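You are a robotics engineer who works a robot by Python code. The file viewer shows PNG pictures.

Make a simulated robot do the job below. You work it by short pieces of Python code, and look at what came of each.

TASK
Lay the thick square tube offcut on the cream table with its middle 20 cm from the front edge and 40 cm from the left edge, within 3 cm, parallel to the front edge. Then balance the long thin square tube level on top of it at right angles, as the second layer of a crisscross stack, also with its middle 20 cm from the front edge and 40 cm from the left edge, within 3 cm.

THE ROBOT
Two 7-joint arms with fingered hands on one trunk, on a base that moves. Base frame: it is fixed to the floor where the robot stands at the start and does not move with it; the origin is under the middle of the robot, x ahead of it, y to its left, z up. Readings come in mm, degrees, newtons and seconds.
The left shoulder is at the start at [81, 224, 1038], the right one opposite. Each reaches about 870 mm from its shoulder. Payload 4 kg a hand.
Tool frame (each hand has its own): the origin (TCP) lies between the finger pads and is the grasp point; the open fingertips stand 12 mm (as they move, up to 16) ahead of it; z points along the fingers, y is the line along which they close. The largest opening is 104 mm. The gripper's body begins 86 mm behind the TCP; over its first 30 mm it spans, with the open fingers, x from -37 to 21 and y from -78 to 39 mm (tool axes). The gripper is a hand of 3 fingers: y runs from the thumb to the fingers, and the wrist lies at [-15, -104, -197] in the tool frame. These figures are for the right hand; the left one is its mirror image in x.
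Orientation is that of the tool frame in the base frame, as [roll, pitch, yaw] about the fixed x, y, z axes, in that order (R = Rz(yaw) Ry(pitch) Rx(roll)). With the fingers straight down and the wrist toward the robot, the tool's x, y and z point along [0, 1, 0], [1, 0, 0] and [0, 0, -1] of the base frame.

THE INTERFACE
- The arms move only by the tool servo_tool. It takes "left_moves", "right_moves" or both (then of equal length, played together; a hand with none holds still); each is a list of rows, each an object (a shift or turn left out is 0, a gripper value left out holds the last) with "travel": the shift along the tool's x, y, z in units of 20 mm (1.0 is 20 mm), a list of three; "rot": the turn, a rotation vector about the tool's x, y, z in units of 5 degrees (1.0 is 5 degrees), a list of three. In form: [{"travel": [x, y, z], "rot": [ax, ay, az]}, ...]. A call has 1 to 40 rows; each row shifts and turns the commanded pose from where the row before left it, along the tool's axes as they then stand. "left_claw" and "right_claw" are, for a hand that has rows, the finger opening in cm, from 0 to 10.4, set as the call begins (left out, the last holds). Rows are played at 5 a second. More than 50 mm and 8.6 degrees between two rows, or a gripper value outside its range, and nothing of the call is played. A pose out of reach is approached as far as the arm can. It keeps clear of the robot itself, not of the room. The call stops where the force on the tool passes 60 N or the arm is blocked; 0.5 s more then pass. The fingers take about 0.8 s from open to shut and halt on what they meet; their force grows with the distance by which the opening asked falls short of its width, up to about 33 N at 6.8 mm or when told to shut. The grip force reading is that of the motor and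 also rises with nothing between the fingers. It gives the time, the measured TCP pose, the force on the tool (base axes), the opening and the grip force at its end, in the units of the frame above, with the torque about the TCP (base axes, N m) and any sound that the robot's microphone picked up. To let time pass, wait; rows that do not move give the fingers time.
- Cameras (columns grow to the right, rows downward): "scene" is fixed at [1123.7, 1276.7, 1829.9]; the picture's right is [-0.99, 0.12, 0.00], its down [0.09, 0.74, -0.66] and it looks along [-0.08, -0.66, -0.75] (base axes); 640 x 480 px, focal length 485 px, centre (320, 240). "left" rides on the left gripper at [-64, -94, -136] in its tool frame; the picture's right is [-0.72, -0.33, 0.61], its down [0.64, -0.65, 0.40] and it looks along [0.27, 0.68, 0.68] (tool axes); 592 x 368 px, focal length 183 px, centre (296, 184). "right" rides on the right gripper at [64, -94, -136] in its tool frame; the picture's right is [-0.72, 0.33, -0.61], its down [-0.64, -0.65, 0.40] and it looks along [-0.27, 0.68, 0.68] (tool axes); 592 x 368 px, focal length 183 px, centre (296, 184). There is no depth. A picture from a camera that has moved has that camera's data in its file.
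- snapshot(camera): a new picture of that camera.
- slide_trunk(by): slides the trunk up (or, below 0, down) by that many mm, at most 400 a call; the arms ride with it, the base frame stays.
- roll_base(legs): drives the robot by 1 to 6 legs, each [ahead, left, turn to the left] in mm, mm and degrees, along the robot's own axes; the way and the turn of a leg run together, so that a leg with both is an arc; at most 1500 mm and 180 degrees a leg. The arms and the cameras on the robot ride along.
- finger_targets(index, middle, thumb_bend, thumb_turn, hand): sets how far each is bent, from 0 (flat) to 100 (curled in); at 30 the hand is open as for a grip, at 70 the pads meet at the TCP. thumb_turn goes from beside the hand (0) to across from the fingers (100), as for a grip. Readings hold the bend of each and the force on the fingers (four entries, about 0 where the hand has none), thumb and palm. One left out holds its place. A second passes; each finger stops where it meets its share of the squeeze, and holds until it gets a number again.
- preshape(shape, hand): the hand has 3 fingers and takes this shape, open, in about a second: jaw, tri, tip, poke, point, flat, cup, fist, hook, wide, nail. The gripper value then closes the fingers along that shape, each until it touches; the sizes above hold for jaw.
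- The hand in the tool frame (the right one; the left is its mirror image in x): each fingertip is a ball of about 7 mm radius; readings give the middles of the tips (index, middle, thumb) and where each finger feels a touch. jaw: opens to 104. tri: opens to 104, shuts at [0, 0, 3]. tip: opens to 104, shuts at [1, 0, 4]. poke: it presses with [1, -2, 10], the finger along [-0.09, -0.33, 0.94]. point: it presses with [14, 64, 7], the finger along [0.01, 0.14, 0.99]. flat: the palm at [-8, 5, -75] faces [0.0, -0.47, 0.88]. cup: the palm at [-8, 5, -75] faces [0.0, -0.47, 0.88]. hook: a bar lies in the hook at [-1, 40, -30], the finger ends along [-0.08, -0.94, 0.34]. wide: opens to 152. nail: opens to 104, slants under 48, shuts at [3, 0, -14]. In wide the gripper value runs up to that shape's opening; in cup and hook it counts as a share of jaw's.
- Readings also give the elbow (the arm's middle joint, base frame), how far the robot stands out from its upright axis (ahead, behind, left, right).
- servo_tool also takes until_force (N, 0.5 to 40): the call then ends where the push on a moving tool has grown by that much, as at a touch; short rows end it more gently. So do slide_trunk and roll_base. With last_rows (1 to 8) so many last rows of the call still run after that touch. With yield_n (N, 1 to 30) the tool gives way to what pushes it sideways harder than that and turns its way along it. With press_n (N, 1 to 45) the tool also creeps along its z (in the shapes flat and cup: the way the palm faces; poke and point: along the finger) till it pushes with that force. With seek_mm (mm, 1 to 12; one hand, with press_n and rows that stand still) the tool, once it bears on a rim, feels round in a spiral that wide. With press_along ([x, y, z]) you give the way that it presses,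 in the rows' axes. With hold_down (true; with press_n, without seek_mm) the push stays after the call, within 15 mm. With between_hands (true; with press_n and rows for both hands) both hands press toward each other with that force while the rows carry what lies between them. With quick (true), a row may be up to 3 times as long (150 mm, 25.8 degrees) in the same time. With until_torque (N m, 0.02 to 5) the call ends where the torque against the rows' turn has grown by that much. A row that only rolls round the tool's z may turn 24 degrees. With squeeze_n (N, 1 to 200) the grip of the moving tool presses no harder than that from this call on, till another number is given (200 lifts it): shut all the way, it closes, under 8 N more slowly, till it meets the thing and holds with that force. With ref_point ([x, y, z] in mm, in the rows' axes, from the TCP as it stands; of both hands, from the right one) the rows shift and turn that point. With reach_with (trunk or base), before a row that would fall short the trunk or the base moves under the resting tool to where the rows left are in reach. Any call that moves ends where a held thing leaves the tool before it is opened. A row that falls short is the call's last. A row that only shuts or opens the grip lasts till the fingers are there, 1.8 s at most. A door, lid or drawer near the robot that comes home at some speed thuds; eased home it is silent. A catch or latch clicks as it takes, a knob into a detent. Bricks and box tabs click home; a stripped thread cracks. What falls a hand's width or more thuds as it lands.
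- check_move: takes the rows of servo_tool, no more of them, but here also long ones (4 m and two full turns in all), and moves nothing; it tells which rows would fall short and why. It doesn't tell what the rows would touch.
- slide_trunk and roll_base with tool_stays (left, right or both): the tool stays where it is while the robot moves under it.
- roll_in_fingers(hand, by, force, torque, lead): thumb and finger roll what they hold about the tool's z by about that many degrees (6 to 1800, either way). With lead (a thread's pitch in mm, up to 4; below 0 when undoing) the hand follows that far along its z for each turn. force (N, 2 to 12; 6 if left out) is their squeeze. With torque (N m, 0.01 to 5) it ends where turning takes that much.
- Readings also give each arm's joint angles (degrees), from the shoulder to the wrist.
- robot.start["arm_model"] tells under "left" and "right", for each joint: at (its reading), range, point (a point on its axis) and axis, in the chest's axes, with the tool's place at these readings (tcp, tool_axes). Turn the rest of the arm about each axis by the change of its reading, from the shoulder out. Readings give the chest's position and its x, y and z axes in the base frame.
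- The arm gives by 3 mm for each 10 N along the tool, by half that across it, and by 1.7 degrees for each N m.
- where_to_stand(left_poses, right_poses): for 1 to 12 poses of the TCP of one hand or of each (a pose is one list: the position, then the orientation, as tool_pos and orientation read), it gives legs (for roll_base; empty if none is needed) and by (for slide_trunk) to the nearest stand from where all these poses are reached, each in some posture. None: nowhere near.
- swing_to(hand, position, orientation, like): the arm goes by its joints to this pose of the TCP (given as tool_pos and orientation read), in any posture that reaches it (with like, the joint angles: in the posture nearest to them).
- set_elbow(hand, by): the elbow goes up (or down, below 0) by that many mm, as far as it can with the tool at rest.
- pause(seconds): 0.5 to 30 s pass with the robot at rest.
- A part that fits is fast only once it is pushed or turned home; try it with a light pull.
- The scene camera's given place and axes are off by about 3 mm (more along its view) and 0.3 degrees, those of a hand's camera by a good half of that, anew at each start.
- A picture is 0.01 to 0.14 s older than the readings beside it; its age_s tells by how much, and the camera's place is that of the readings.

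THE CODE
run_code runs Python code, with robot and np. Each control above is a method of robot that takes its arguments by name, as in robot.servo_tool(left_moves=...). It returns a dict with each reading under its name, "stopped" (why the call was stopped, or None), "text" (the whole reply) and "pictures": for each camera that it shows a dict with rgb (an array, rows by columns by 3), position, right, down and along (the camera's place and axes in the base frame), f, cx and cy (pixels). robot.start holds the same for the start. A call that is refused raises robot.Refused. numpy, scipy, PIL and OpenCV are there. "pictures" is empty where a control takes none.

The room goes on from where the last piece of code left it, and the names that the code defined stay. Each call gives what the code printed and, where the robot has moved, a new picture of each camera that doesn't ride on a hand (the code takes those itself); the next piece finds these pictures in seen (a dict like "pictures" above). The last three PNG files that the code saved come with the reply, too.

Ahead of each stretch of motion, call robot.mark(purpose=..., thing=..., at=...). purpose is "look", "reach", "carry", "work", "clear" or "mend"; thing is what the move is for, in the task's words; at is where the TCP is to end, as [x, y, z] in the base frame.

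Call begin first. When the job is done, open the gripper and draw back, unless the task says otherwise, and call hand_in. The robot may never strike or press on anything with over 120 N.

Request:
begin()

```text
The code runs in /workdir/runs/start0.
t: 0.0
left_tool_pos: [483.2, 375.0, 1014.7]
left_orientation: [-179.9, 0.0, 90.0]
left_force: [0.2, -0.3, 0.2]
left_ft_torque: [0.01, -0.01, 0.0]
left_width: 103.5
left_finger_force: 0.1
left_shape: jaw
left_bend: [30.0, 30.0, 30.0, 97.0]
left_finger forces: [0.1, 0.0, 0.0, 0.1, 0.0, 0.0]
left_fingertips: [[-6.5, 58.0, 3.1], [10.4, 58.8, 4.4], [0.0, -59.0, 1.4]]
left_joint angles: [31.5, 69.1, 15.7, 117.8, 71.6, -108.0, 29.0]
left_elbow: [206.0, 511.1, 971.9]
right_tool_pos: [605.3, -84.7, 1078.7]
right_orientation: [-180.0, 0.1, 90.0]
right_force: [0.2, -0.5, -0.2]
right_ft_torque: [0.0, 0.02, 0.0]
right_width: 103.6
right_finger_force: 0.0
right_shape: jaw
right_bend: [30.0, 30.0, 30.0, 97.0]
right_finger forces: [0.1, 0.0, 0.1, 0.0, 0.1, 0.0]
right_fingertips: [[6.2, 58.2, 3.3], [-11.1, 58.9, 4.0], [-0.2, -59.5, 2.7]]
right_joint angles: [97.8, 53.6, -57.7, 94.7, -104.8, 93.5, -119.7]
right_elbow: [360.2, -366.1, 1157.6]
trunk travel left (down, up): [-450.0, 490.0]
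robot x, y, heading: [-1.7, 2.2, 0.3]
stands out: [681.0, 336.0, 593.0, 435.0]
chest position: [1.9, 2.0, 1033.3]
chest axes: [[1.0, 0.0, -0.0025], [0.0, 1.0, -0.0011], [0.0025, 0.0011, 1.0]]
at 0 s; pictures: scene
```

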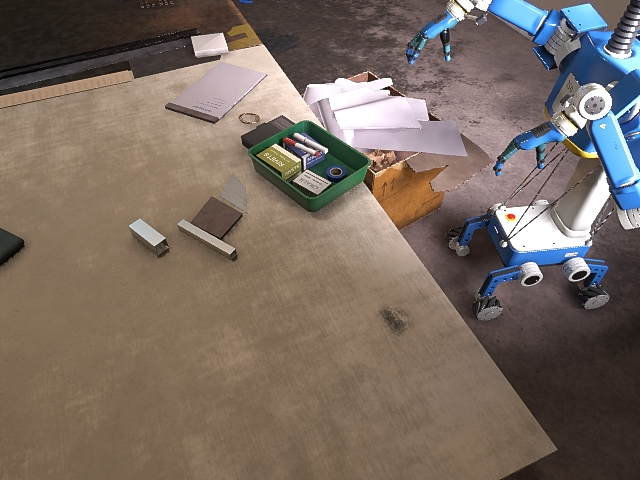

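```python
from PIL import Image
import json
print(robot.start.keys())
for k,v in robot.start.items():
    if k not in('pictures','text'): print(k,v)
P={}
for c in ['scene','left','right']:
    r=robot.snapshot(camera=c)
    p=r['pictures'][c]; P[c]=p
    print(c,{k:v for k,v in p.items() if k!='rgb'})
    im=Image.fromarray(p['rgb']); im=im.resize((im.width*2,im.height*2),Image.LANCZOS); im.save(c+'0.png')
```

```text
dict_keys(['stopped', 'text', 't', 'left_tool_pos', 'left_orientation', 'left_force', 'left_ft_torque', 'left_width', 'left_finger_force', 'left_shape', 'left_bend', 'left_finger forces', 'left_fingertips', 'left_joint angles', 'left_elbow', 'right_tool_pos', 'right_orientation', 'right_force', 'right_ft_torque', 'right_width', 'right_finger_force', 'right_shape', 'right_bend', 'right_finger forces', 'right_fingertips', 'right_joint angles', 'right_elbow', 'trunk travel left (down, up)', 'robot x, y, heading', 'stands out', 'chest position', 'chest axes', 'pictures', 'arm_model'])
stopped None
t 0.0
left_tool_pos [483.2, 375.0, 1014.7]
left_orientation [-179.9, 0.0, 90.0]
left_force [0.2, -0.3, 0.2]
left_ft_torque [0.01, -0.01, 0.0]
left_width 103.5
left_finger_force 0.1
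left_shape jaw
left_bend [30.0, 30.0, 30.0, 97.0]
left_finger forces [0.1, 0.0, 0.0, 0.1, 0.0, 0.0]
left_fingertips [[-6.5, 58.0, 3.1], [10.4, 58.8, 4.4], [0.0, -59.0, 1.4]]
left_joint angles [31.5, 69.1, 15.7, 117.8, 71.6, -108.0, 29.0]
left_elbow [206.0, 511.1, 971.9]
right_tool_pos [605.3, -84.7, 1078.7]
right_orientation [-180.0, 0.1, 90.0]
right_force [0.2, -0.5, -0.2]
right_ft_torque [0.0, 0.02, 0.0]
right_width 103.6
right_finger_force 0.0
right_shape jaw
right_bend [30.0, 30.0, 30.0, 97.0]
right_finger forces [0.1, 0.0, 0.1, 0.0, 0.1, 0.0]
right_fingertips [[6.2, 58.2, 3.3], [-11.1, 58.9, 4.0], [-0.2, -59.5, 2.7]]
right_joint angles [97.8, 53.6, -57.7, 94.7, -104.8, 93.5, -119.7]
right_elbow [360.2, -366.1, 1157.6]
trunk travel left (down, up) [-450.0, 490.0]
robot x, y, heading [-1.7, 2.2, 0.3]
stands out [681.0, 336.0, 593.0, 435.0]
chest position [1.9, 2.0, 1033.3]
chest axes [[1.0, 0.0, -0.0025], [0.0, 1.0, -0.0011], [0.0025, 0.0011, 1.0]]
arm_model {'left': {'at': [31.49, 69.07, 15.72, 117.83, 71.58, -108.02, 29.0], 'range': [[-66.0, 170.0], [-23.0, 147.0], [-147.0, 147.0], [2.0, 144.0], [-164.0, 164.0], [-115.0, 115.0], [-172.0, 172.0]], 'point': [[67.4, 153.8, 1.2], [78.2, 222.9, 4.2], [109.2, 310.1, -21.6], [202.8, 512.0, -60.6], [270.0, 488.2, 18.9], [373.3, 387.7, 181.8], [406.6, 387.7, 138.0]], 'axis': [[0.0007, -0.955, -0.2966], [0.8515, -0.1549, 0.5009], [-0.3231, -0.9075, 0.2686], [0.6282, -0.4179, -0.6563], [-0.4751, 0.462, -0.7489], [-0.3861, -0.8742, -0.2944], [-0.6049, -0.001, 0.7963]], 'slides': [False, False, False, False, False, False, False], 'tcp': [478.5, 372.8, -15.0], 'tool_axes': [[0.0, 1.0, 0.0012], [1.0, 0.0, 0.0039], [0.0039, 0.0012, -1.0]]}, 'right': {'at': [97.77, 53.61, -57.69, 94.7, -104.78, 93.46, -119.73], 'range': [[-66.0, 170.0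], [-23.0, 147.0], [-147.0, 147.0], [2.0, 144.0], [-164.0, 164.0], [-115.0, 115.0], [-172.0, 172.0]], 'point': [[67.4, -156.2, 0.9], [87.9, -219.2, 23.3], [164.3, -270.6, 50.2], [355.5, -365.8, 124.3], [416.9, -291.0, 169.2], [494.7, -102.3, 244.8], [527.9, -102.3, 201.0]], 'axis': [[-0.0007, -0.9557, 0.2945], [0.1376, -0.2918, -0.9465], [0.7966, -0.5353, 0.2808], [-0.4309, -0.177, 0.8849], [0.3572, 0.867, 0.3474], [-0.6914, 0.4955, -0.5257], [0.6053, 0.0, -0.796]], 'slides': [False, False, False, False, False, False, False], 'tcp': [600.0, -87.2, 48.0], 'tool_axes': [[-0.0004, 1.0, -0.0003], [1.0, 0.0004, 0.0044], [0.0044, -0.0003, -1.0]]}}
scene {'position': array([1123.7, 1276.7, 1829.9]), 'right': array([-0.9923,  0.1235,  0.    ]), 'down': array([ 0.0927,  0.745 , -0.6606]), 'along': array([-0.0816, -0.6556, -0.7507]), 'f': 484.7, 'cx': 320.0, 'cy': 240.0, 'age_s': 0.094}
left {'position': array([ 388.5,  311.6, 1150.9]), 'right': array([-0.3261, -0.7206, -0.6121]), 'down': array([-0.6537,  0.6395, -0.4047]), 'along': array([ 0.683 ,  0.2681, -0.6795]), 'f': 183.2, 'cx': 296.0, 'cy': 184.0, 'age_s': 0.078}
right {'position': array([ 511.5,  -20.5, 1213.2]), 'right': array([ 0.3254, -0.7182,  0.6151]), 'down': array([-0.6548, -0.6404, -0.4013]), 'along': array([ 0.6822, -0.2722, -0.6786]), 'f': 183.2, 'cx': 296.0, 'cy': 184.0, 'age_s': 0.076}
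at 0 s; pictures: scene0.png, left0.png, right0.png
```

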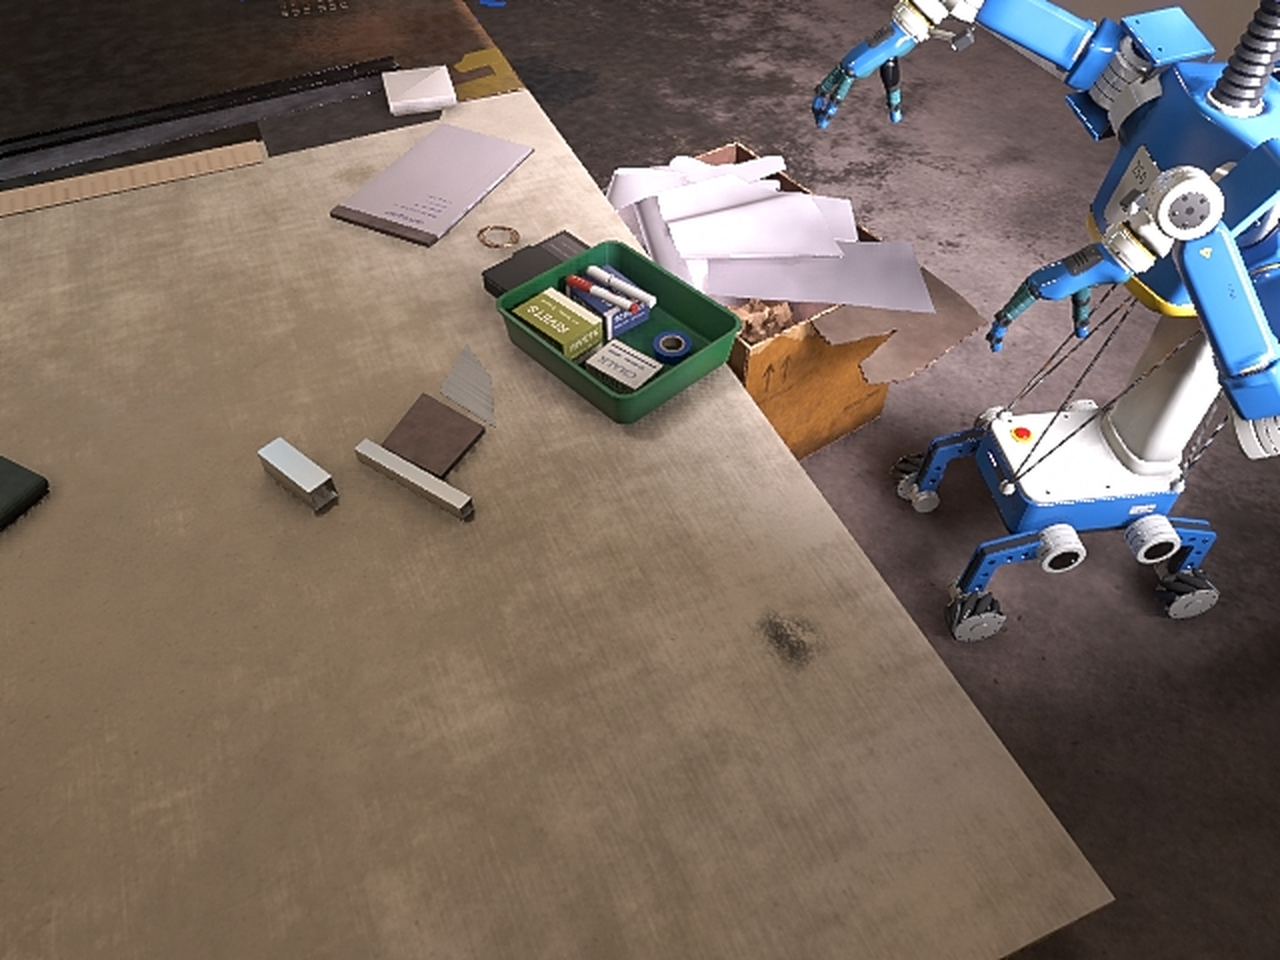

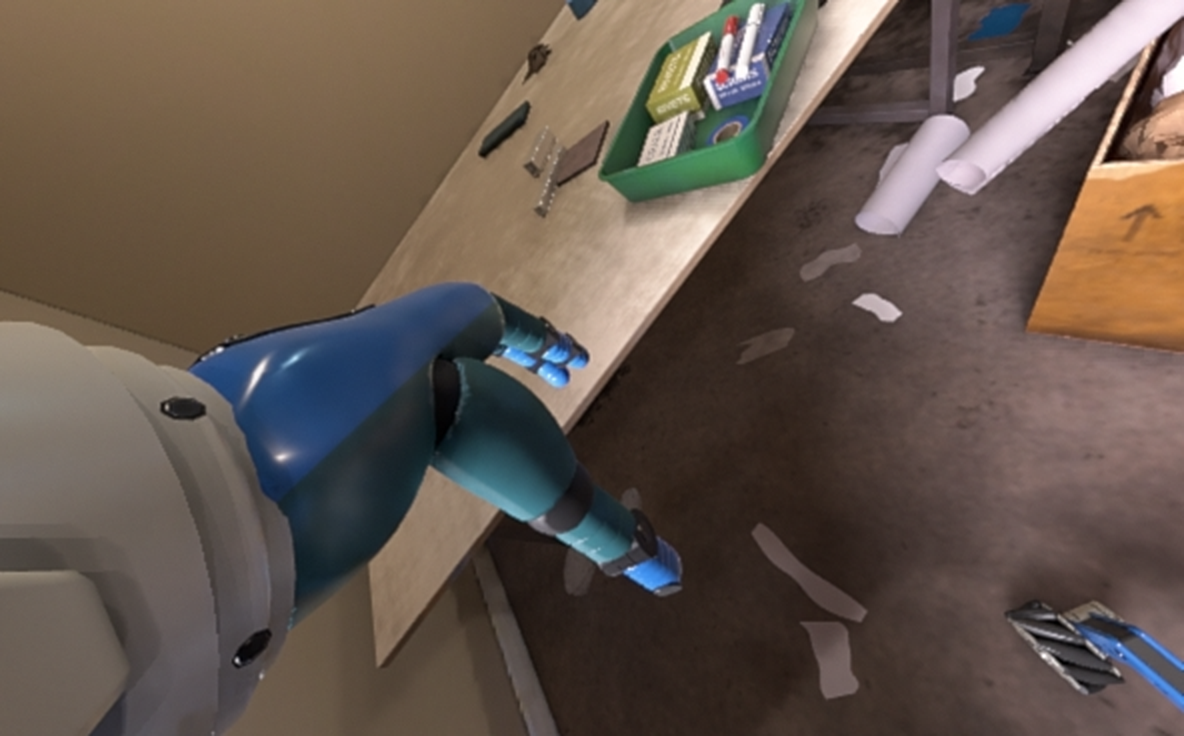

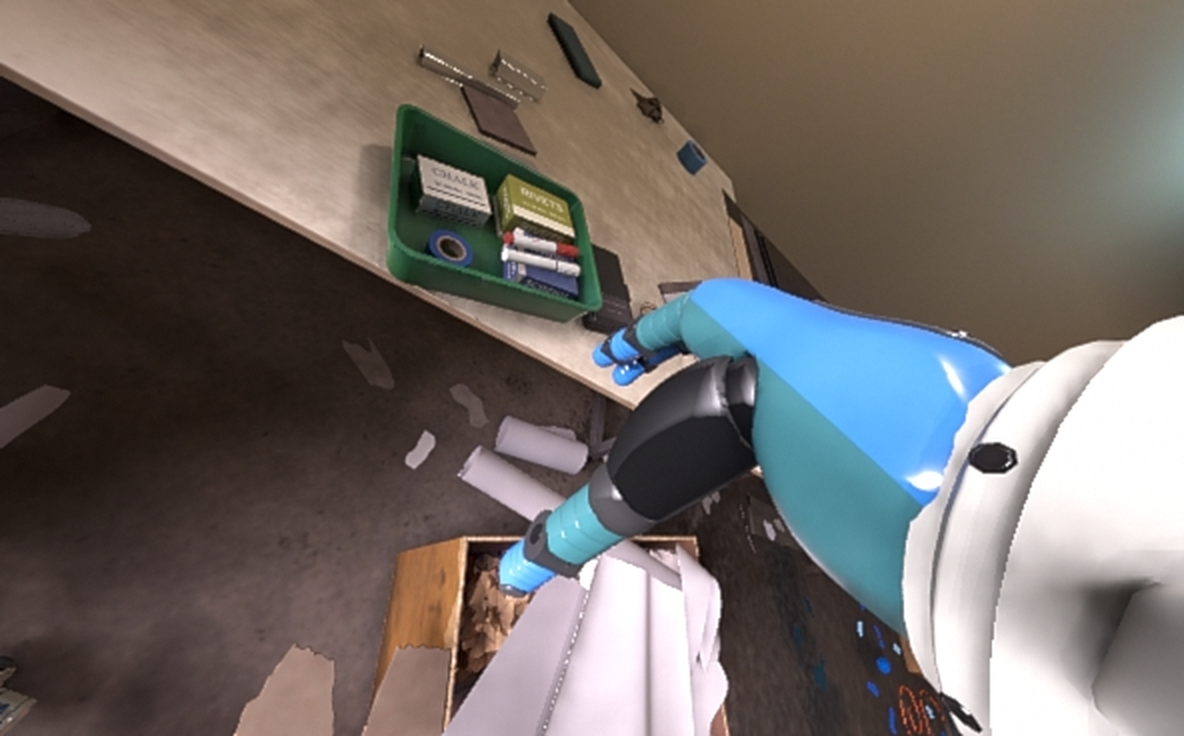

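```python
from PIL import ImageDraw
def crop(p,box,s,name,grid=10):
    im=Image.fromarray(p['rgb']).crop(box); im=im.resize((im.width*s,im.height*s),Image.BICUBIC)
    d=ImageDraw.Draw(im)
    if grid:
        for x in range((box[0]//grid+1)*grid,box[2],grid):
            d.line([((x-box[0])*s,0),((x-box[0])*s,6)],fill='yellow'); d.text(((x-box[0])*s+2,6),str(x),fill='yellow')
        for y in range((box[1]//grid+1)*grid,box[3],grid):
            d.line([(0,(y-box[1])*s),(6,(y-box[1])*s)],fill='yellow'); d.text((8,(y-box[1])*s-4),str(y),fill='yellow')
    im.save(name)
def ray(p,u,v):
    d=p['along']+p['right']*(u-p['cx'])/p['f']+p['down']*(v-p['cy'])/p['f']
    return np.array(p['position'],float),d/np.linalg.norm(d)
def onz(p,u,v,z):
    o,d=ray(p,u,v); return o+d*(z-o[2])/d[2]
def proj(p,X):
    q=np.array(X,float)-p['position']; z=q@p['along']
    return np.array([p['cx']+p['f']*(q@p['right'])/z,p['cy']+p['f']*(q@p['down'])/z])
def tri(obs):
    A=np.zeros((3,3));b=np.zeros(3)
    for p,u,v in obs:
        o,d=ray(p,u,v);M=np.eye(3)-np.outer(d,d);A+=M;b+=M@o
    X=np.linalg.solve(A,b)
    return X,[np.round(proj(p,X)-[u,v],1) for p,u,v in obs]
crop(P['scene'],(115,165,265,275),8,'a.png')
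crop(P['left'],(230,40,330,120),10,'b.png')
crop(P['right'],(195,0,305,85),10,'c.png')
print(tri([(P['scene'],556.8,449.3),(P['left'],189.5,333)]))
```

```text
(array([585.74093584, 999.6900779 , 777.13045678]), [array([1.6, 0.3]), array([ 0.6, -1.2])])
at 0 s; pictures: a.png, b.png, c.png
```

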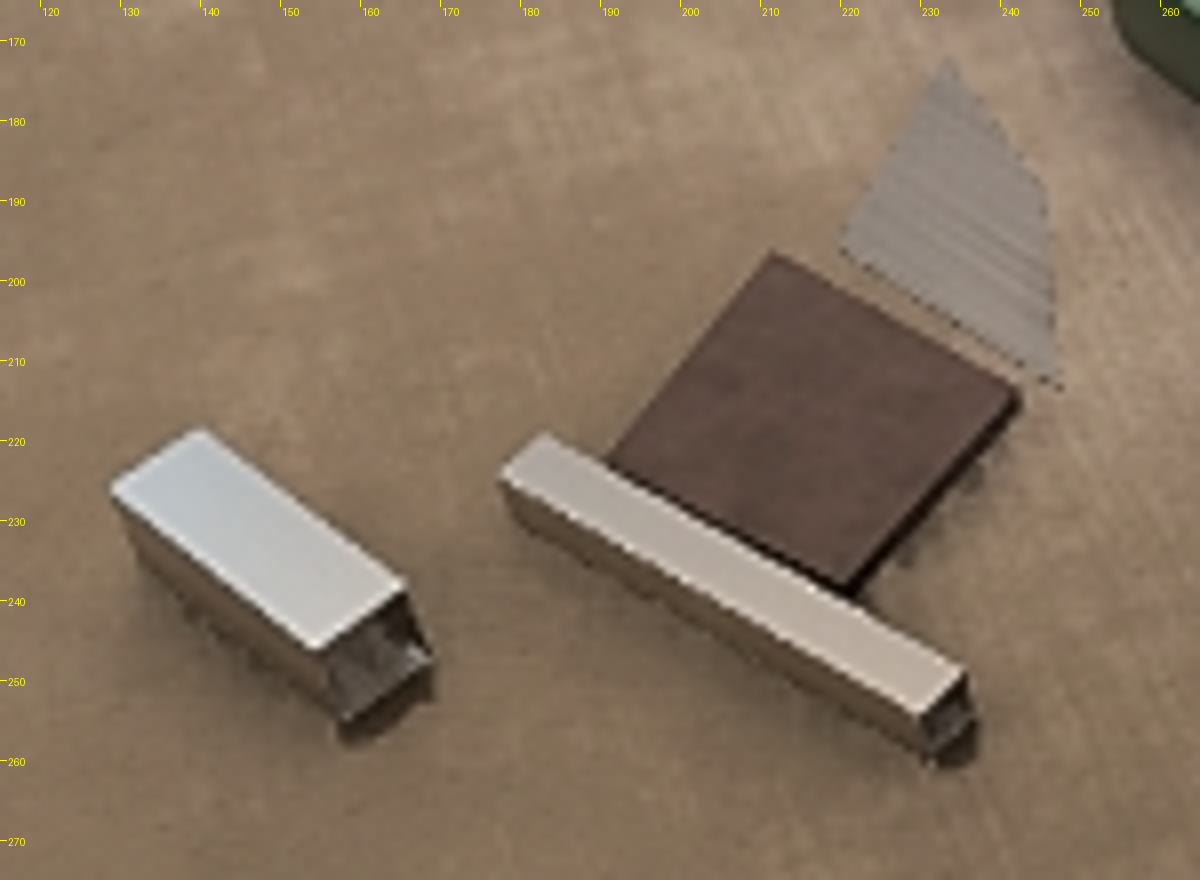

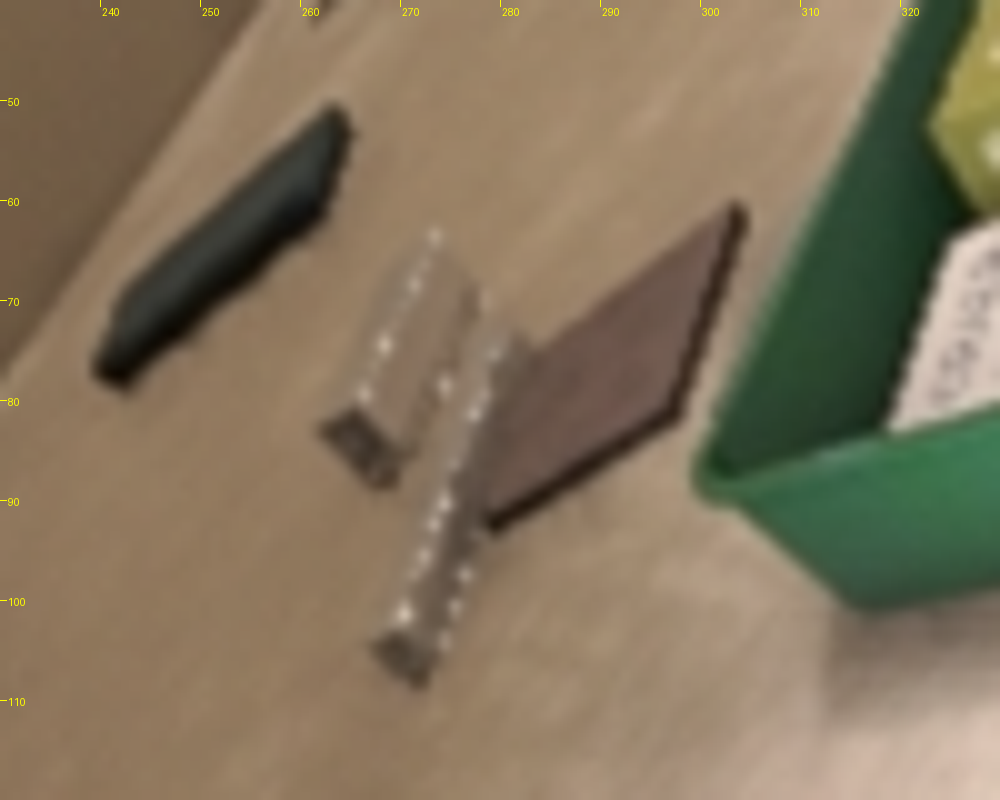

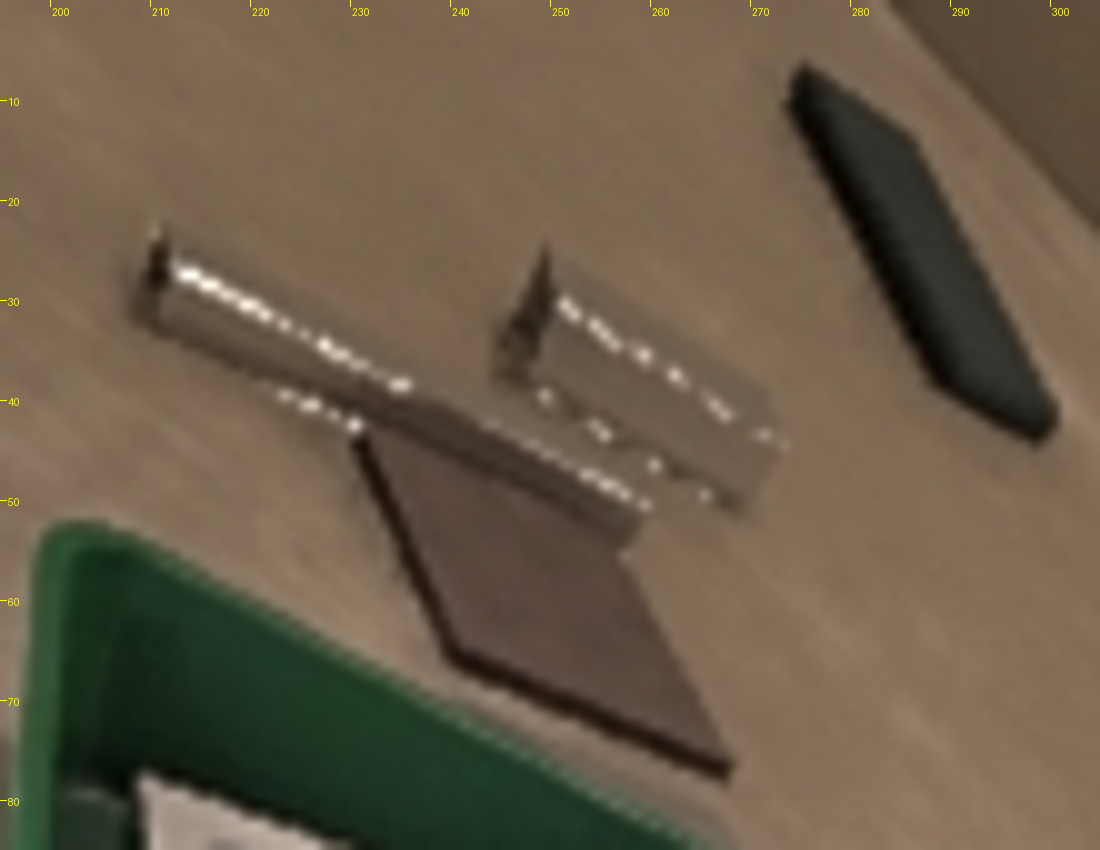

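```python
np.set_printoptions(precision=1,suppress=True)
S,L,R=P['scene'],P['left'],P['right']
# plate top corners
print(tri([(S,211.5,196.3),(L,303.7,60),(R,268,76)]))
print(tri([(S,242.3,213.3),(L,297,80),(R,240.5,64.3)]))
print(tri([(S,220.5,238),(L,278.3,91.3),(R,231.3,43)]))
# thick tube top near corner
print(tri([(S,165.5,238),(L,265.5,80.7),(R,250.2,29.3)]))
print(tri([(S,154.5,246),(L,261.7,83),(R,249.7,24)]))
print(tri([(S,140,218.3),(L,273.7,63),(R,273.5,44.5)]))
print('thin')
print(tri([(S,235.8,248.7),(L,270,103),(R,211.7,26.5)]))
print(tri([(S,183,219),(L,280.5,72),(R,260,50.5)]))
crop(S,(500,400,600,480),10,'a.png')
crop(L,(160,270,260,350),10,'b.png')
```

```text
(array([1321.4,  148.7,  788.9]), [array([0.4, 0.4]), array([-0.1,  0.2]), array([ 0.6, -0. ])])
(array([1227.5,  234.2,  789. ]), [array([0.6, 0.3]), array([-0.2,  0.4]), array([0.8, 0.1])])
(array([1292.6,  324.3,  788.5]), [array([ 0.2, -0.1]), array([0.3, 0.5]), array([ 0.5, -0.6])])
(array([1438.1,  337.4,  819.4]), [array([0.7, 0.9]), array([ 0. , -0.1]), array([ 0.6, -0.2])])
(array([1467.1,  360.8,  818.6]), [array([0.3, 0.4]), array([-0.2, -0.2]), array([0.1, 0.2])])
(array([1519.6,  246.9,  818.7]), [array([0.2, 0.1]), array([0.1, 0.3]), array([ 0.4, -0.2])])
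thin
(array([1246.3,  385.4,  802.3]), [array([0.7, 0.7]), array([0., 0.]), array([ 0.8, -0.1])])
(array([1399.9,  252.7,  804. ]), [array([0.2, 0.6]), array([ 0.4, -0.3]), array([ 0.1, -0.6])])
at 0 s; pictures: a.png, b.png
```

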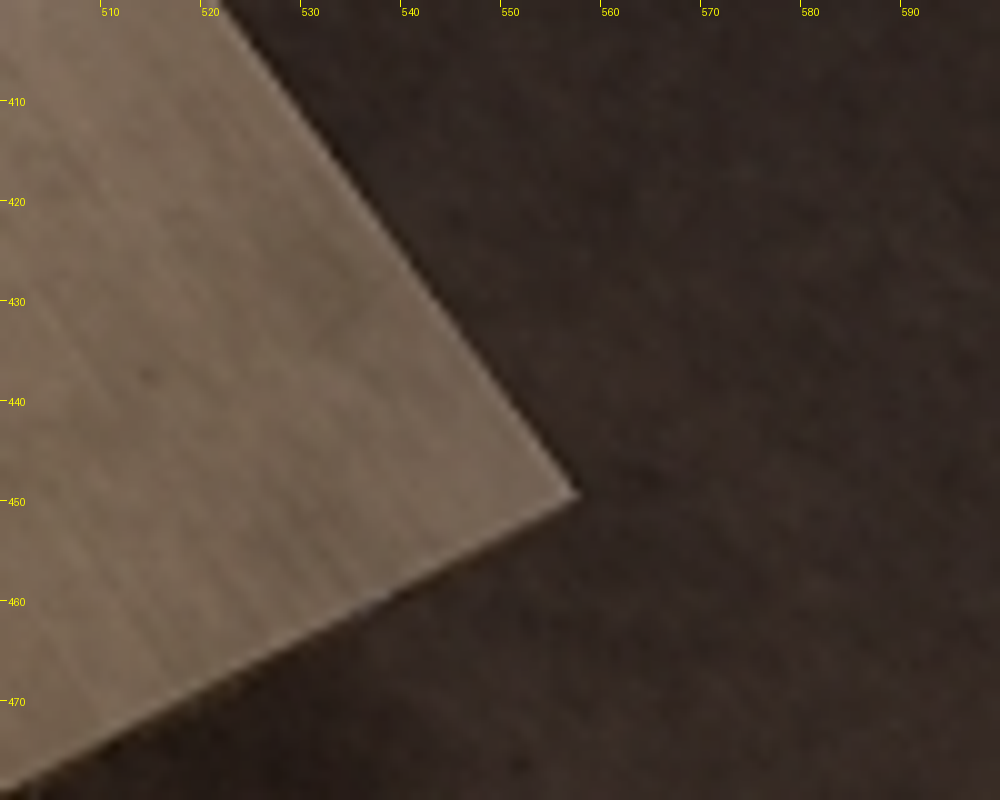

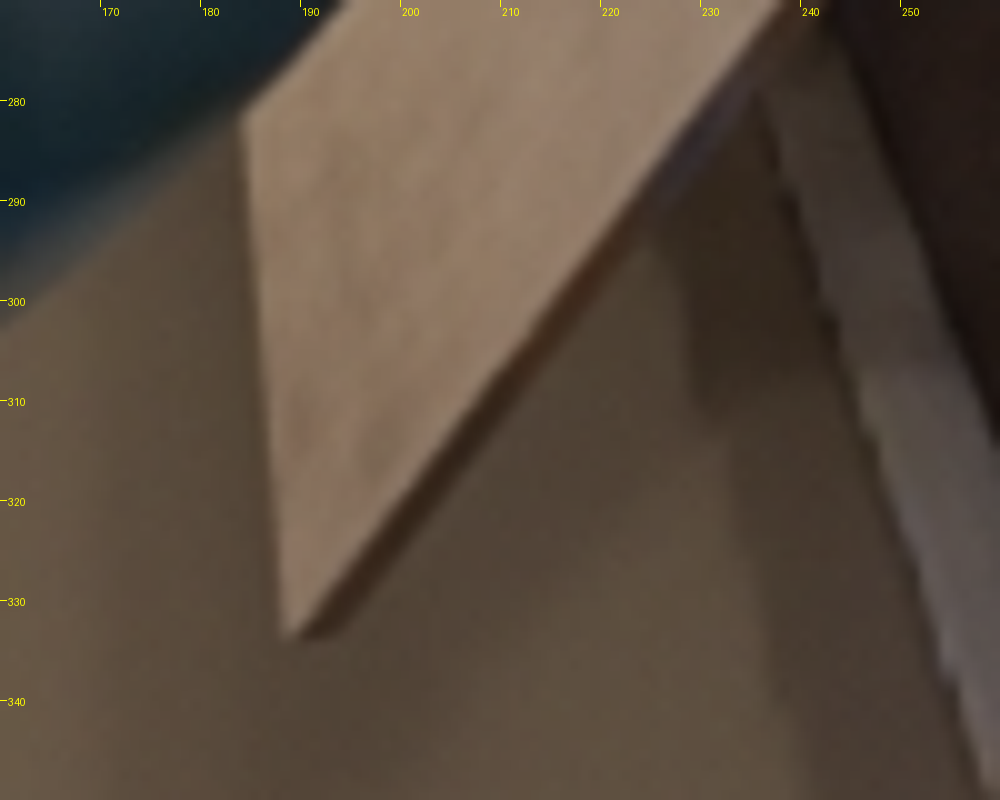

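```python
print(tri([(S,558.2,449.6),(L,188.3,334.2)]))
from scipy.ndimage import map_coordinates, gaussian_filter1d
def edgepts(p,a,b,n=30,w=4,sign=0):
    g=p['rgb'].astype(float).mean(2)
    a=np.array(a,float);b=np.array(b,float);t=(b-a)/np.linalg.norm(b-a);nn=np.array([-t[1],t[0]])
    out=[]
    ss=np.arange(-w,w+.01,.1)
    for k in np.linspace(0,1,n):
        c=a+(b-a)*k
        prof=0
        for o in(-1,0,1):
            q=c[None]+ss[:,None]*nn+o*t
            prof=prof+map_coordinates(g,[q[:,1]-.5,q[:,0]-.5],order=1)
        d=gaussian_filter1d(prof,5,order=1)
        i=np.argmax(np.abs(d) if sign==0 else sign*d)
        out.append(c+ss[i]*nn)
    return np.array(out)
def fitline(Q):
    c=Q.mean(0);u,s,vt=np.linalg.svd(Q-c);d=vt[0];n=np.array([-d[1],d[0]]);return c,d,((Q-c)@n).std()
ZT=780
fe=np.vstack([edgepts(S,(553,443),(404,237),25),edgepts(S,(301,95),(265,48),6)])
le=edgepts(S,(553,452),(503,478),15)
for z in (776,780,784):
    F=np.array([onz(S,*q,z)[:2] for q in fe]);Lq=np.array([onz(S,*q,z)[:2] for q in le])
    c,d,s=fitline(F);c2,d2,s2=fitline(Lq)
    t=np.linalg.solve(np.array([d,-d2]).T,c2-c);cor=c+t[0]*d
    print(z,cor,np.degrees(np.arctan2(d[1],d[0])),s,np.degrees(np.arctan2(d2[1],d2[0])),s2)
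fl=edgepts(L,(191,330),(234,274),15,w=2.5)
print(np.array([onz(L,*q,780)[:2] for q in fl]))
print(np.array([onz(S,*q,780)[:2] for q in fe]))
```

```text
(array([ 583.9, 1001.4,  779.5]), [array([1.8, 0.3]), array([ 0.7, -1.4])])
776 [586.3 999.5] -73.91389805754791 0.1874990327781916 16.058319368177333 0.16915668256919422
780 [ 588.4 1000.6] -73.9138980575479 0.18678739397838012 16.05831936817733 0.16851466081169314
784 [ 590.4 1001.6] -73.91389805754791 0.18607575517859593 16.058319368177298 0.1678726390541395
[[583.7 984.6]
 [588.2 968.5]
 [592.8 952.4]
 [597.3 936.4]
 [601.8 920.4]
 [606.6 904.9]
 [611.  889.1]
 [615.1 873. ]
 [619.9 857.7]
 [624.2 842. ]
 [628.6 826.5]
 [633.3 811.3]
 [638.  796.2]
 [642.3 780.9]
 [646.6 765.5]]
[[ 592.3  986.2]
 [ 597.8  967.6]
 [ 603.3  948.6]
 [ 608.9  929.1]
 [ 614.6  909.1]
 [ 620.7  888.8]
 [ 626.6  867.8]
 [ 632.8  846.4]
 [ 639.1  824.4]
 [ 645.8  801.9]
 [ 652.4  778.8]
 [ 659.2  755.1]
 [ 666.4  730.8]
 [ 673.6  705.8]
 [ 680.9  680.1]
 [ 688.5  653.7]
 [ 696.3  626.6]
 [ 704.3  598.7]
 [ 712.7  570.2]
 [ 720.9  540.5]
 [ 729.9  510.3]
 [ 738.9  479. ]
 [ 748.1  446.7]
 [ 757.4  413.3]
 [ 767.8  379.4]
 [ 992.1 -397.7]
 [1012.3 -471.1]
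 [1034.7 -546.8]
 [1057.8 -626.8]
 [1082.1 -710.9]
 [1107.3 -800.1]]
at 0 s; pictures: none, as the robot has not moved
```

```python
import cv2
TH=np.radians(16.07); eD=np.array([np.cos(TH),np.sin(TH),0]); eL=np.array([np.sin(TH),-np.cos(TH),0]); COR=np.array([585,1001,0.])
def T2B(d,l,z=0): return COR+d*eD+l*eL+np.array([0,0,z])
def B2T(X):
    q=np.array([X[0],X[1],0])-COR; return np.array([q@eD,q@eL])
def ortho(p,z,dr,lr,res,grid=100):
    ds=np.arange(dr[1],dr[0],-res); ls=np.arange(lr[0],lr[1],res)
    Dg,Lg=np.meshgrid(ds,ls,indexing='ij')
    X=COR+Dg[...,None]*eD+Lg[...,None]*eL+np.array([0,0,z])
    q=X-p['position']; zz=q@p['along']; zz=np.where(zz>10,zz,np.nan)
    u=p['cx']+p['f']*(q@p['right'])/zz-.5; v=p['cy']+p['f']*(q@p['down'])/zz-.5
    im=cv2.remap(p['rgb'],np.nan_to_num(u,nan=-9).astype('f4'),np.nan_to_num(v,nan=-9).astype('f4'),cv2.INTER_CUBIC)
    im=Image.fromarray(im);d=ImageDraw.Draw(im)
    if grid:
        for a in range(int(np.ceil(dr[0]/grid))*grid,int(dr[1])+1,grid):
            y=(dr[1]-a)/res; d.text((2,y-5),str(a),fill='yellow')
            for b in range(int(np.ceil(lr[0]/grid))*grid,int(lr[1])+1,grid):
                x=(b-lr[0])/res; d.ellipse([x-1,y-1,x+1,y+1],fill='cyan')
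        for b in range(int(np.ceil(lr[0]/grid))*grid,int(lr[1])+1,grid):
            d.text(((b-lr[0])/res-6,2),str(b),fill='yellow')
    return im
ortho(S,780,(-200,1200),(-100,1900),2).save('a.png')
ortho(L,0,(-1200,1000),(-500,2100),2.5,200).save('b.png')
crop(S,(400,0,640,340),4,'c.png',20)
print(B2T([0,0]))
```

```text
[-839.2  800. ]
at 0 s; pictures: a.png, b.png, c.png
```

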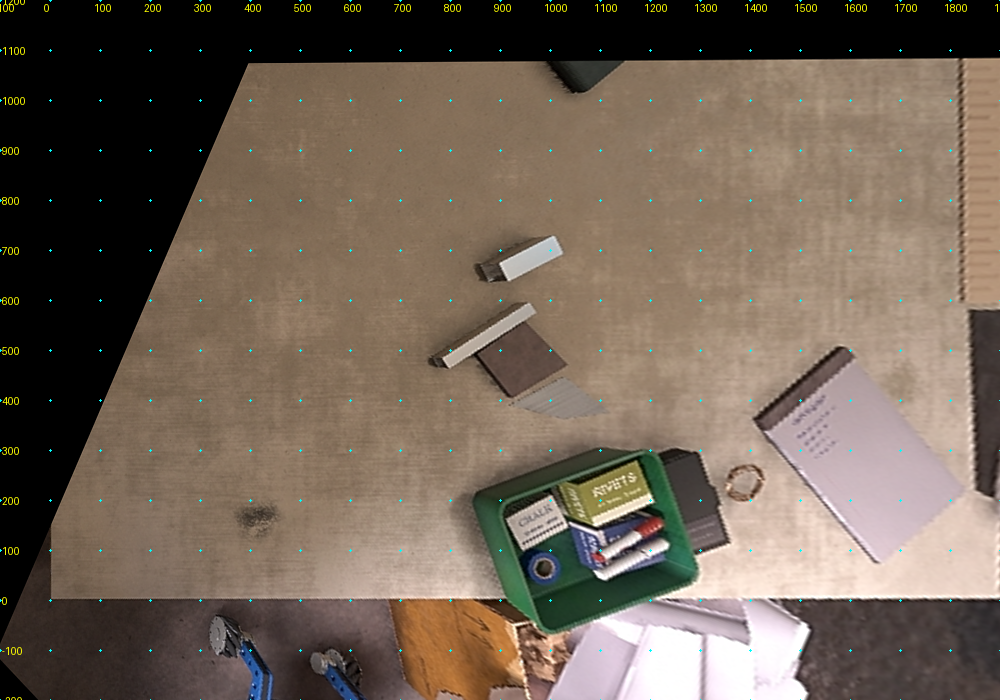

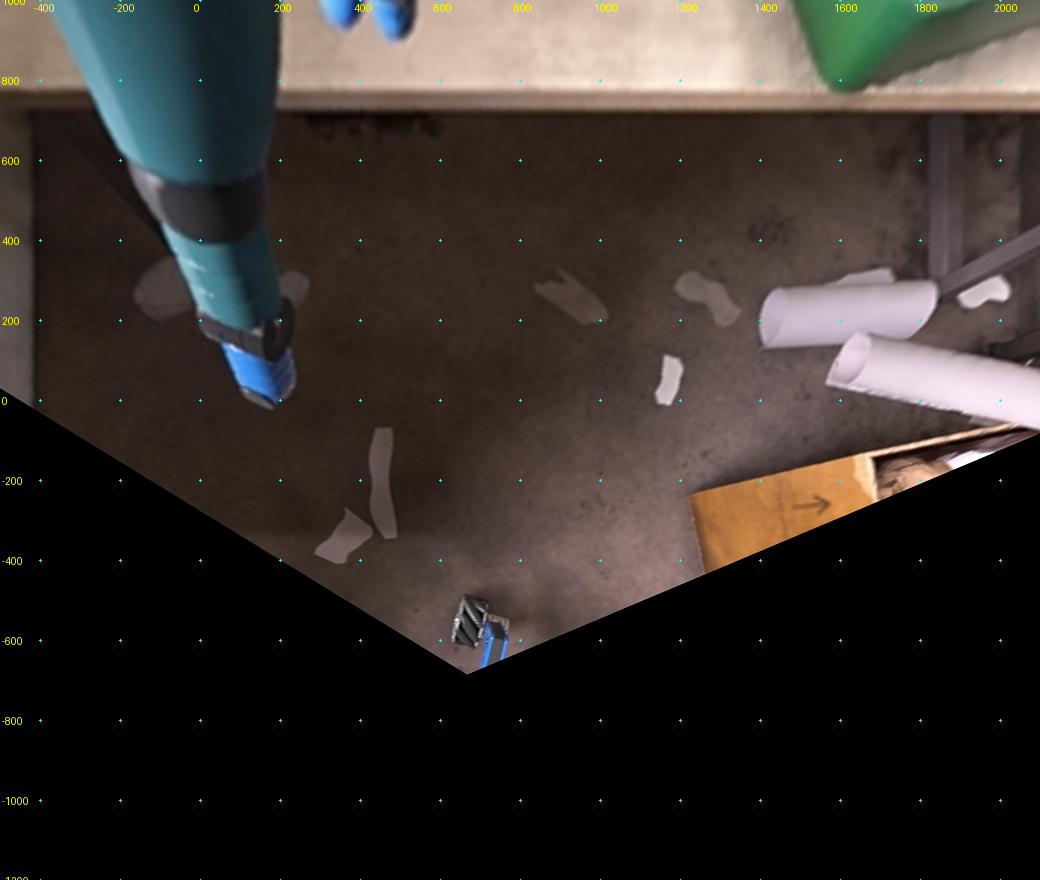

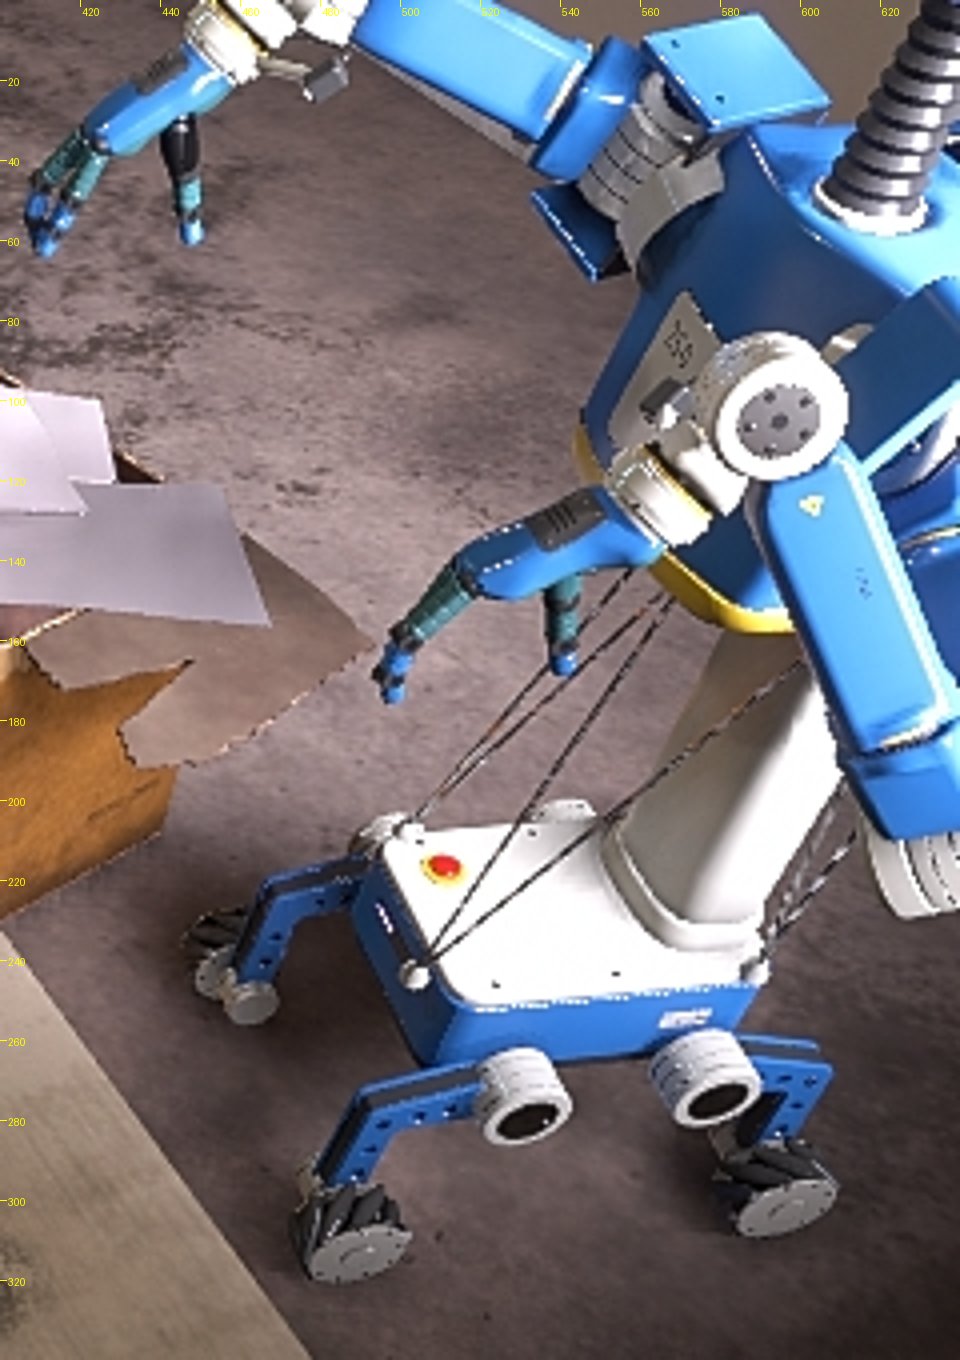

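```python
for n,uv,z in [('FL wheel hub',(489,313),55),('RL hub',(596,302),55),('FR wheel',(452,232),100),('cable FL',(503.5,243),400),('cable FR',(502.5,207),400),('cable RL',(589,242),400)]:
    print(n,onz(S,*uv,z))
# sym. pair to get z
for z in (300,350,400,450): print(z,onz(S,503.5,243,z),onz(S,502.5,207,z),onz(S,589,242,z))
for z in (650,700,750,800,850): print('chest bottom',z,onz(S,544,110,z),onz(S,583,156,z))
print('flap',tri([(S,493,160),(R,120,360)]),tri([(S,434,190),(R,155,323)]))
print('box corner',tri([(S,372.5,171),(R,232,269),(L,545,84)]))
for z in (300,400,500):
    print(z,[B2T(onz(S,*uv,z)) for uv in [(493,160),(450,191),(432,189),(467,156),(461,133)]],[B2T(onz(R,*uv,z)) for uv in [(120,360),(148,323),(167,330),(200,324)]])
print(B2T(onz(S,440,207,0)))
from scipy.spatial.transform import Rotation as Ro
def Rdown(yaw_y):  # tool y along heading yaw_y, z down
    a=np.radians(yaw_y); y=np.array([np.cos(a),np.sin(a),0]); z=np.array([0,0,-1.]); return np.column_stack([np.cross(y,z),y,z])
def rpy(M): return list(Ro.from_matrix(M).as_euler('xyz',degrees=True))
print(rpy(Rdown(0)))
for ps in ([[1493,304,800]+rpy(Rdown(42))],[[1493,304,800]+rpy(Rdown(42)),[1331,327,795]+rpy(Rdown(49)),[887,672,800]+rpy(Rdown(16)),[887,672,835]+rpy(Rdown(106))]):
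    ps=[[float(x) for x in p] for p in ps]
    for h in('right','left'):
        r=robot.where_to_stand(**{h+'_poses':ps}); print(h,r['text'])
```

```text
FL wheel hub [260.2 232.2  55. ]
RL hub [-225.3  235.4   55. ]
FR wheel [ 297.4 -206.4  100. ]
cable FL [258.5 132.  400. ]
cable FR [188.6 -60.2 400. ]
cable RL [-75.6 168.4 400. ]
300 [198.  52. 300.] [ 123.2 -153.7  300. ] [-159.5   90.9  300. ]
350 [228.3  92.  350. ] [ 155.9 -106.9  350. ] [-117.5  129.6  350. ]
400 [258.5 132.  400. ] [188.6 -60.2 400. ] [-75.6 168.4 400. ]
450 [288.8 172.  450. ] [221.3 -13.4 450. ] [-33.7 207.1 450. ]
chest bottom 650 [ -38.8 -365.7  650. ] [-56.  -54.3 650. ]
chest bottom 700 [  10.5 -296.1  700. ] [ -6.    2.1 700. ]
chest bottom 750 [  59.8 -226.5  750. ] [ 44.   58.5 750. ]
chest bottom 800 [ 109.  -156.9  800. ] [ 94.  114.9 800. ]
chest bottom 850 [158.3 -87.3 850. ] [144.  171.3 850. ]
flap (array([375.2, -56. , 685.2]), [array([-16.8,  -2.7]), array([-52.9,  39.8])]) (array([ 477.7, -125. ,  470.1]), [array([-0.2, -0.1]), array([-0.3,  0.2])])
box corner (array([ 700.5, -243.2,  481.8]), [array([2.6, 2.3]), array([ 3. , -1.6]), array([ 0.8, -1.7])])
300 [array([-924.2, 1269.3]), array([-605.8, 1163. ]), array([-536.6, 1207.3]), array([-824.5, 1345.6]), array([-904.7, 1516.4])] [array([-521.1, 1026.3]), array([-429.7, 1053.5]), array([-444.4, 1118.8]), array([-420.3, 1222. ])]
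400 [array([-825. , 1178.7]), array([-527.3, 1079.4]), array([-462.7, 1120.8]), array([-731.8, 1250. ]), array([-806.7, 1409.8])] [array([-502.8, 1019.2]), array([-421.4, 1043.4]), array([-434.5, 1101.5]), array([-413. , 1193.4])]
500 [array([-725.8, 1088.2]), array([-448.9,  995.8]), array([-388.8, 1034.4]), array([-639.1, 1154.5]), array([-708.8, 1303.1])] [array([-484.4, 1012.1]), array([-413. , 1033.3]), array([-424.5, 1084.3]), array([-405.6, 1164.9])]
[-722.2 1328.5]
[np.float64(180.0), np.float64(0.0), np.float64(90.0)]
right legs: [[675.0, 75.0, 0.0], [0.0, 0.0, 90.0]]
by: 100.0
left legs: [[600.0, 225.0, 0.0], [0.0, 0.0, -60.0]]
by: 0.0
right legs: [[600.0, 225.0, 0.0], [0.0, 0.0, 60.0]]
by: 0.0
left legs: [[600.0, 225.0, 0.0], [0.0, 0.0, -60.0]]
by: 0.0
at 0 s; pictures: scene
```

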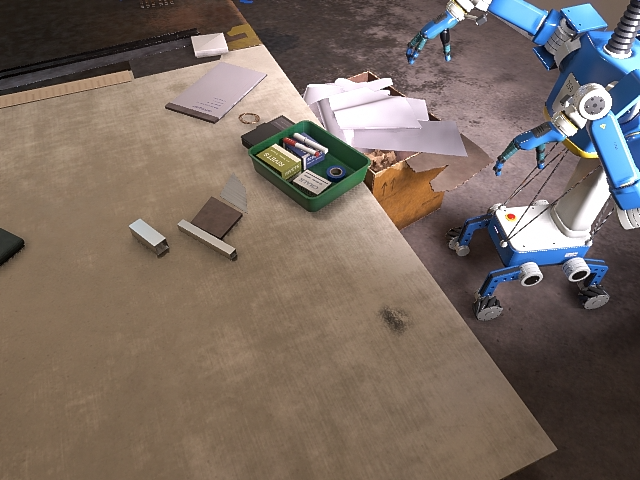

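```python
from scipy.optimize import least_squares
AM=robot.start['arm_model']
def fk(q,h='right'):
    m=AM[h]; Rm=np.eye(3); t=np.zeros(3); pts=[]
    for i in range(7):
        p=np.array(m['point'][i]); a=np.array(m['axis'][i]); a=a/np.linalg.norm(a)
        pts.append(Rm@p+t)
        Ri=Ro.from_rotvec(a*np.radians(q[i]-m['at'][i])).as_matrix()
        t=Rm@(p-Ri@p)+t; Rm=Rm@Ri
    return Rm@np.array(m['tcp'])+t, Rm@np.array(m['tool_axes']).T, pts
def Rz(a): return Ro.from_euler('z',a,degrees=True).as_matrix()
def ik(X,M,stand,q0,h='right',w=0.02):
    # stand = x,y,heading,chest z
    Rc=Rz(stand[2]); c=np.array([stand[0],stand[1],stand[3]])
    Xl=Rc.T@(np.array(X)-c); Ml=Rc.T@M
    lo,hi=np.array(AM[h]['range']).T
    q0=np.clip(q0,lo+1,hi-1)
    def f(q):
        p,Rm,_=fk(q,h); return np.r_[p-Xl,Ro.from_matrix(Rm@Ml.T).as_rotvec()*300,(q-q0)*w]
    s=least_squares(f,q0,bounds=(lo,hi))
    p,Rm,pts=fk(s.x,h)
    return s.x,np.linalg.norm(s.fun[:6]),[Rc@a+c for a in pts]
q0=np.array(AM['right']['at'])
print(fk(q0)[1])
for dd,ll,hd in [(-200,750,60),(-210,700,60),(-200,700,55),(-200,750,50),(-190,700,65),(-220,750,66),(-200,650,60)]:
    b=T2B(dd,ll); st=(b[0],b[1],hd,1033)
    print('stand',dd,ll,hd,b[:2])
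    q=q0
    for X,yw in [([1493,304,880],42),([1493,304,808],42),([887,672,808],16),([1331,327,802],49),([887,672,842],106)]:
        q,e,pts=ik(X,Rdown(yw),st,q)
        print('   ',q,round(e,1),'elbow',B2T(pts[3]),round(pts[3][2]),'reach',round(np.linalg.norm(pts[5]-pts[1])))
```

```text
[[-0.  1.  0.]
 [ 1.  0. -0.]
 [-0.  0. -1.]]
stand -200 750 60 [600.4 224.9]
    [  11.4   97.2  -14.9   70.5  -89.6   50.2 -172. ] 43.7 elbow [ 257.2 1062.8] 1073 reach 557
    [  13.4   94.3  -25.6   69.8  -89.5   41.3 -172. ] 40.2 elbow [ 262.1 1059.6] 1053 reach 559
    [  76.2   29.7  -70.3  103.5 -128.7  115.   -56.1] 0.0 elbow [282.6 675.3] 999 reach 443
    [ -15.6   69.    26.6  100.8 -112.9   67.2 -172. ] 0.0 elbow [ 194.4 1105.2] 932 reach 454
    [  44.2   27.5  -26.8  113.  -130.9   92.3 -167.7] 0.0 elbow [260.  762.5] 853 reach 403
stand -210 700 60 [577.  270.2]
    [  -2.4   98.1   -3.6   69.7  -89.9   47.7 -172. ] 66.3 elbow [ 234.9 1026.2] 1076 reach 559
    [   3.4   95.6  -18.4   69.1  -89.6   38.7 -172. ] 62.2 elbow [ 241.1 1022.2] 1057 reach 561
    [  75.1   38.1  -71.6  114.5 -126.   115.   -52.3] 0.0 elbow [296.1 665.1] 1008 reach 397
    [ -20.6  130.1  -32.4   95.8 -164.   -13.8  -67.7] 0.1 elbow [214.8 965.2] 1214 reach 473
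    [ -66.   147.    64.4  118.9  -93.1   25.3 -148. ] 30.1 elbow [266.4 820.5] 1190 reach 377
stand -200 700 55 [586.6 273. ]
    [  27.4   97.3  -32.6   70.7  -89.2   47.8 -172. ] 59.5 elbow [ 241.4 1036.5] 1079 reach 557
    [  27.3   94.1  -41.    69.8  -89.3   39.  -172. ] 55.7 elbow [ 247.4 1032.8] 1059 reach 559
    [  76.9   30.6  -72.   110.5 -127.4  115.   -54.2] 0.0 elbow [289.5 670.3] 1004 reach 414
    [ -27.7   93.5   15.9   96.3  -91.3   42.2 -172. ] 2.1 elbow [ 183.3 1092.3] 1058 reach 472
    [  49.    38.2  -36.6  118.2 -121.6   83.4 -161.6] 0.0 elbow [289.6 781.9] 896 reach 380
stand -200 750 50 [600.4 224.9]
    [  58.1   88.2  -59.8   66.9  -89.6   49.4 -172. ] 40.7 elbow [ 258.1 1069.3] 1078 reach 567
    [  52.9   85.1  -62.7   65.6  -89.6   41.3 -172. ] 37.9 elbow [ 262.7 1065.6] 1053 reach 570
    [  83.9   18.2  -75.2   93.6 -126.8  108.4  -59.6] 0.0 elbow [253.4 693.8] 1020 reach 482
    [  61.2  101.1  -80.1   99.6  -91.1   32.4 -160.2] 0.0 elbow [ 215.6 1111.3] 1112 reach 459
    [  87.9   43.5  -80.5  104.8 -103.9   48.6 -149.7] 0.0 elbow [307.3 808.9] 1082 reach 438
stand -190 700 65 [596.2 275.8]
    [ 121.5  122.1 -135.2   77.3  -89.    42.4 -172. ] 65.7 elbow [ 239.9 1017.1] 1108 reach 537
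    [ 117.4  117.8 -147.    77.3  -83.    27.5 -172. ] 63.1 elbow [ 250.8 1005.5] 1116 reach 537
    [ 126.    33.6 -125.6  119.3  -93.    67.6  -30.1] 0.0 elbow [212.2 589. ] 1248 reach 375
    [  97.1  133.  -123.7  105.8  -89.6   31.1 -172. ] 14.3 elbow [ 180.6 1057.3] 1114 reach 434
    [ 100.6   72.9 -102.7  129.2 -111.8   37.7 -130.9] 0.0 elbow [337.  775.3] 1161 reach 329
stand -220 750 66 [581.2 219.4]
    [ 128.7  114.8 -147.    72.2  -82.9   38.5 -172. ] 60.5 elbow [ 237.8 1032.3] 1126 reach 553
    [ -10.9   94.3   -3.    67.5  -89.9   40.4 -172. ] 52.2 elbow [ 249.1 1041.3] 1052 reach 565
    [  72.8   39.6  -68.6  108.4 -128.1  115.   -55.5] 0.0 elbow [284.9 673.7] 1000 reach 423
    [ -36.5   77.6   34.9   96.7 -101.9   54.1 -172. ] 0.2 elbow [ 184.5 1103.6] 998 reach 470
    [  40.5   38.2  -23.4  116.  -126.    89.2 -165.9] 0.0 elbow [268.1 769.9] 867 reach 390
stand -200 650 60 [572.7 321. ]
    [ 129.9  116.5 -147.    74.8  -87.4   37.9 -172. ] 84.9 elbow [221.4 983.9] 1120 reach 545
    [ -16.7   96.2   -0.8   70.9  -90.    36.4 -172. ] 77.0 elbow [230.9 992.9] 1063 reach 556
    [  76.    44.4  -74.5  125.6 -122.1  115.   -45.3] 0.0 elbow [319.4 643.8] 1024 reach 346
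    [  -5.   127.9  -50.    95.6 -164.   -17.5  -73.7] 0.0 elbow [208.9 941.3] 1210 reach 474
    [ -59.7  147.    56.8  124.2  -97.5   23.3 -141.3] 0.1 elbow [267.6 773.7] 1206 reach 352
at 0 s; pictures: none, as the robot has not moved
```

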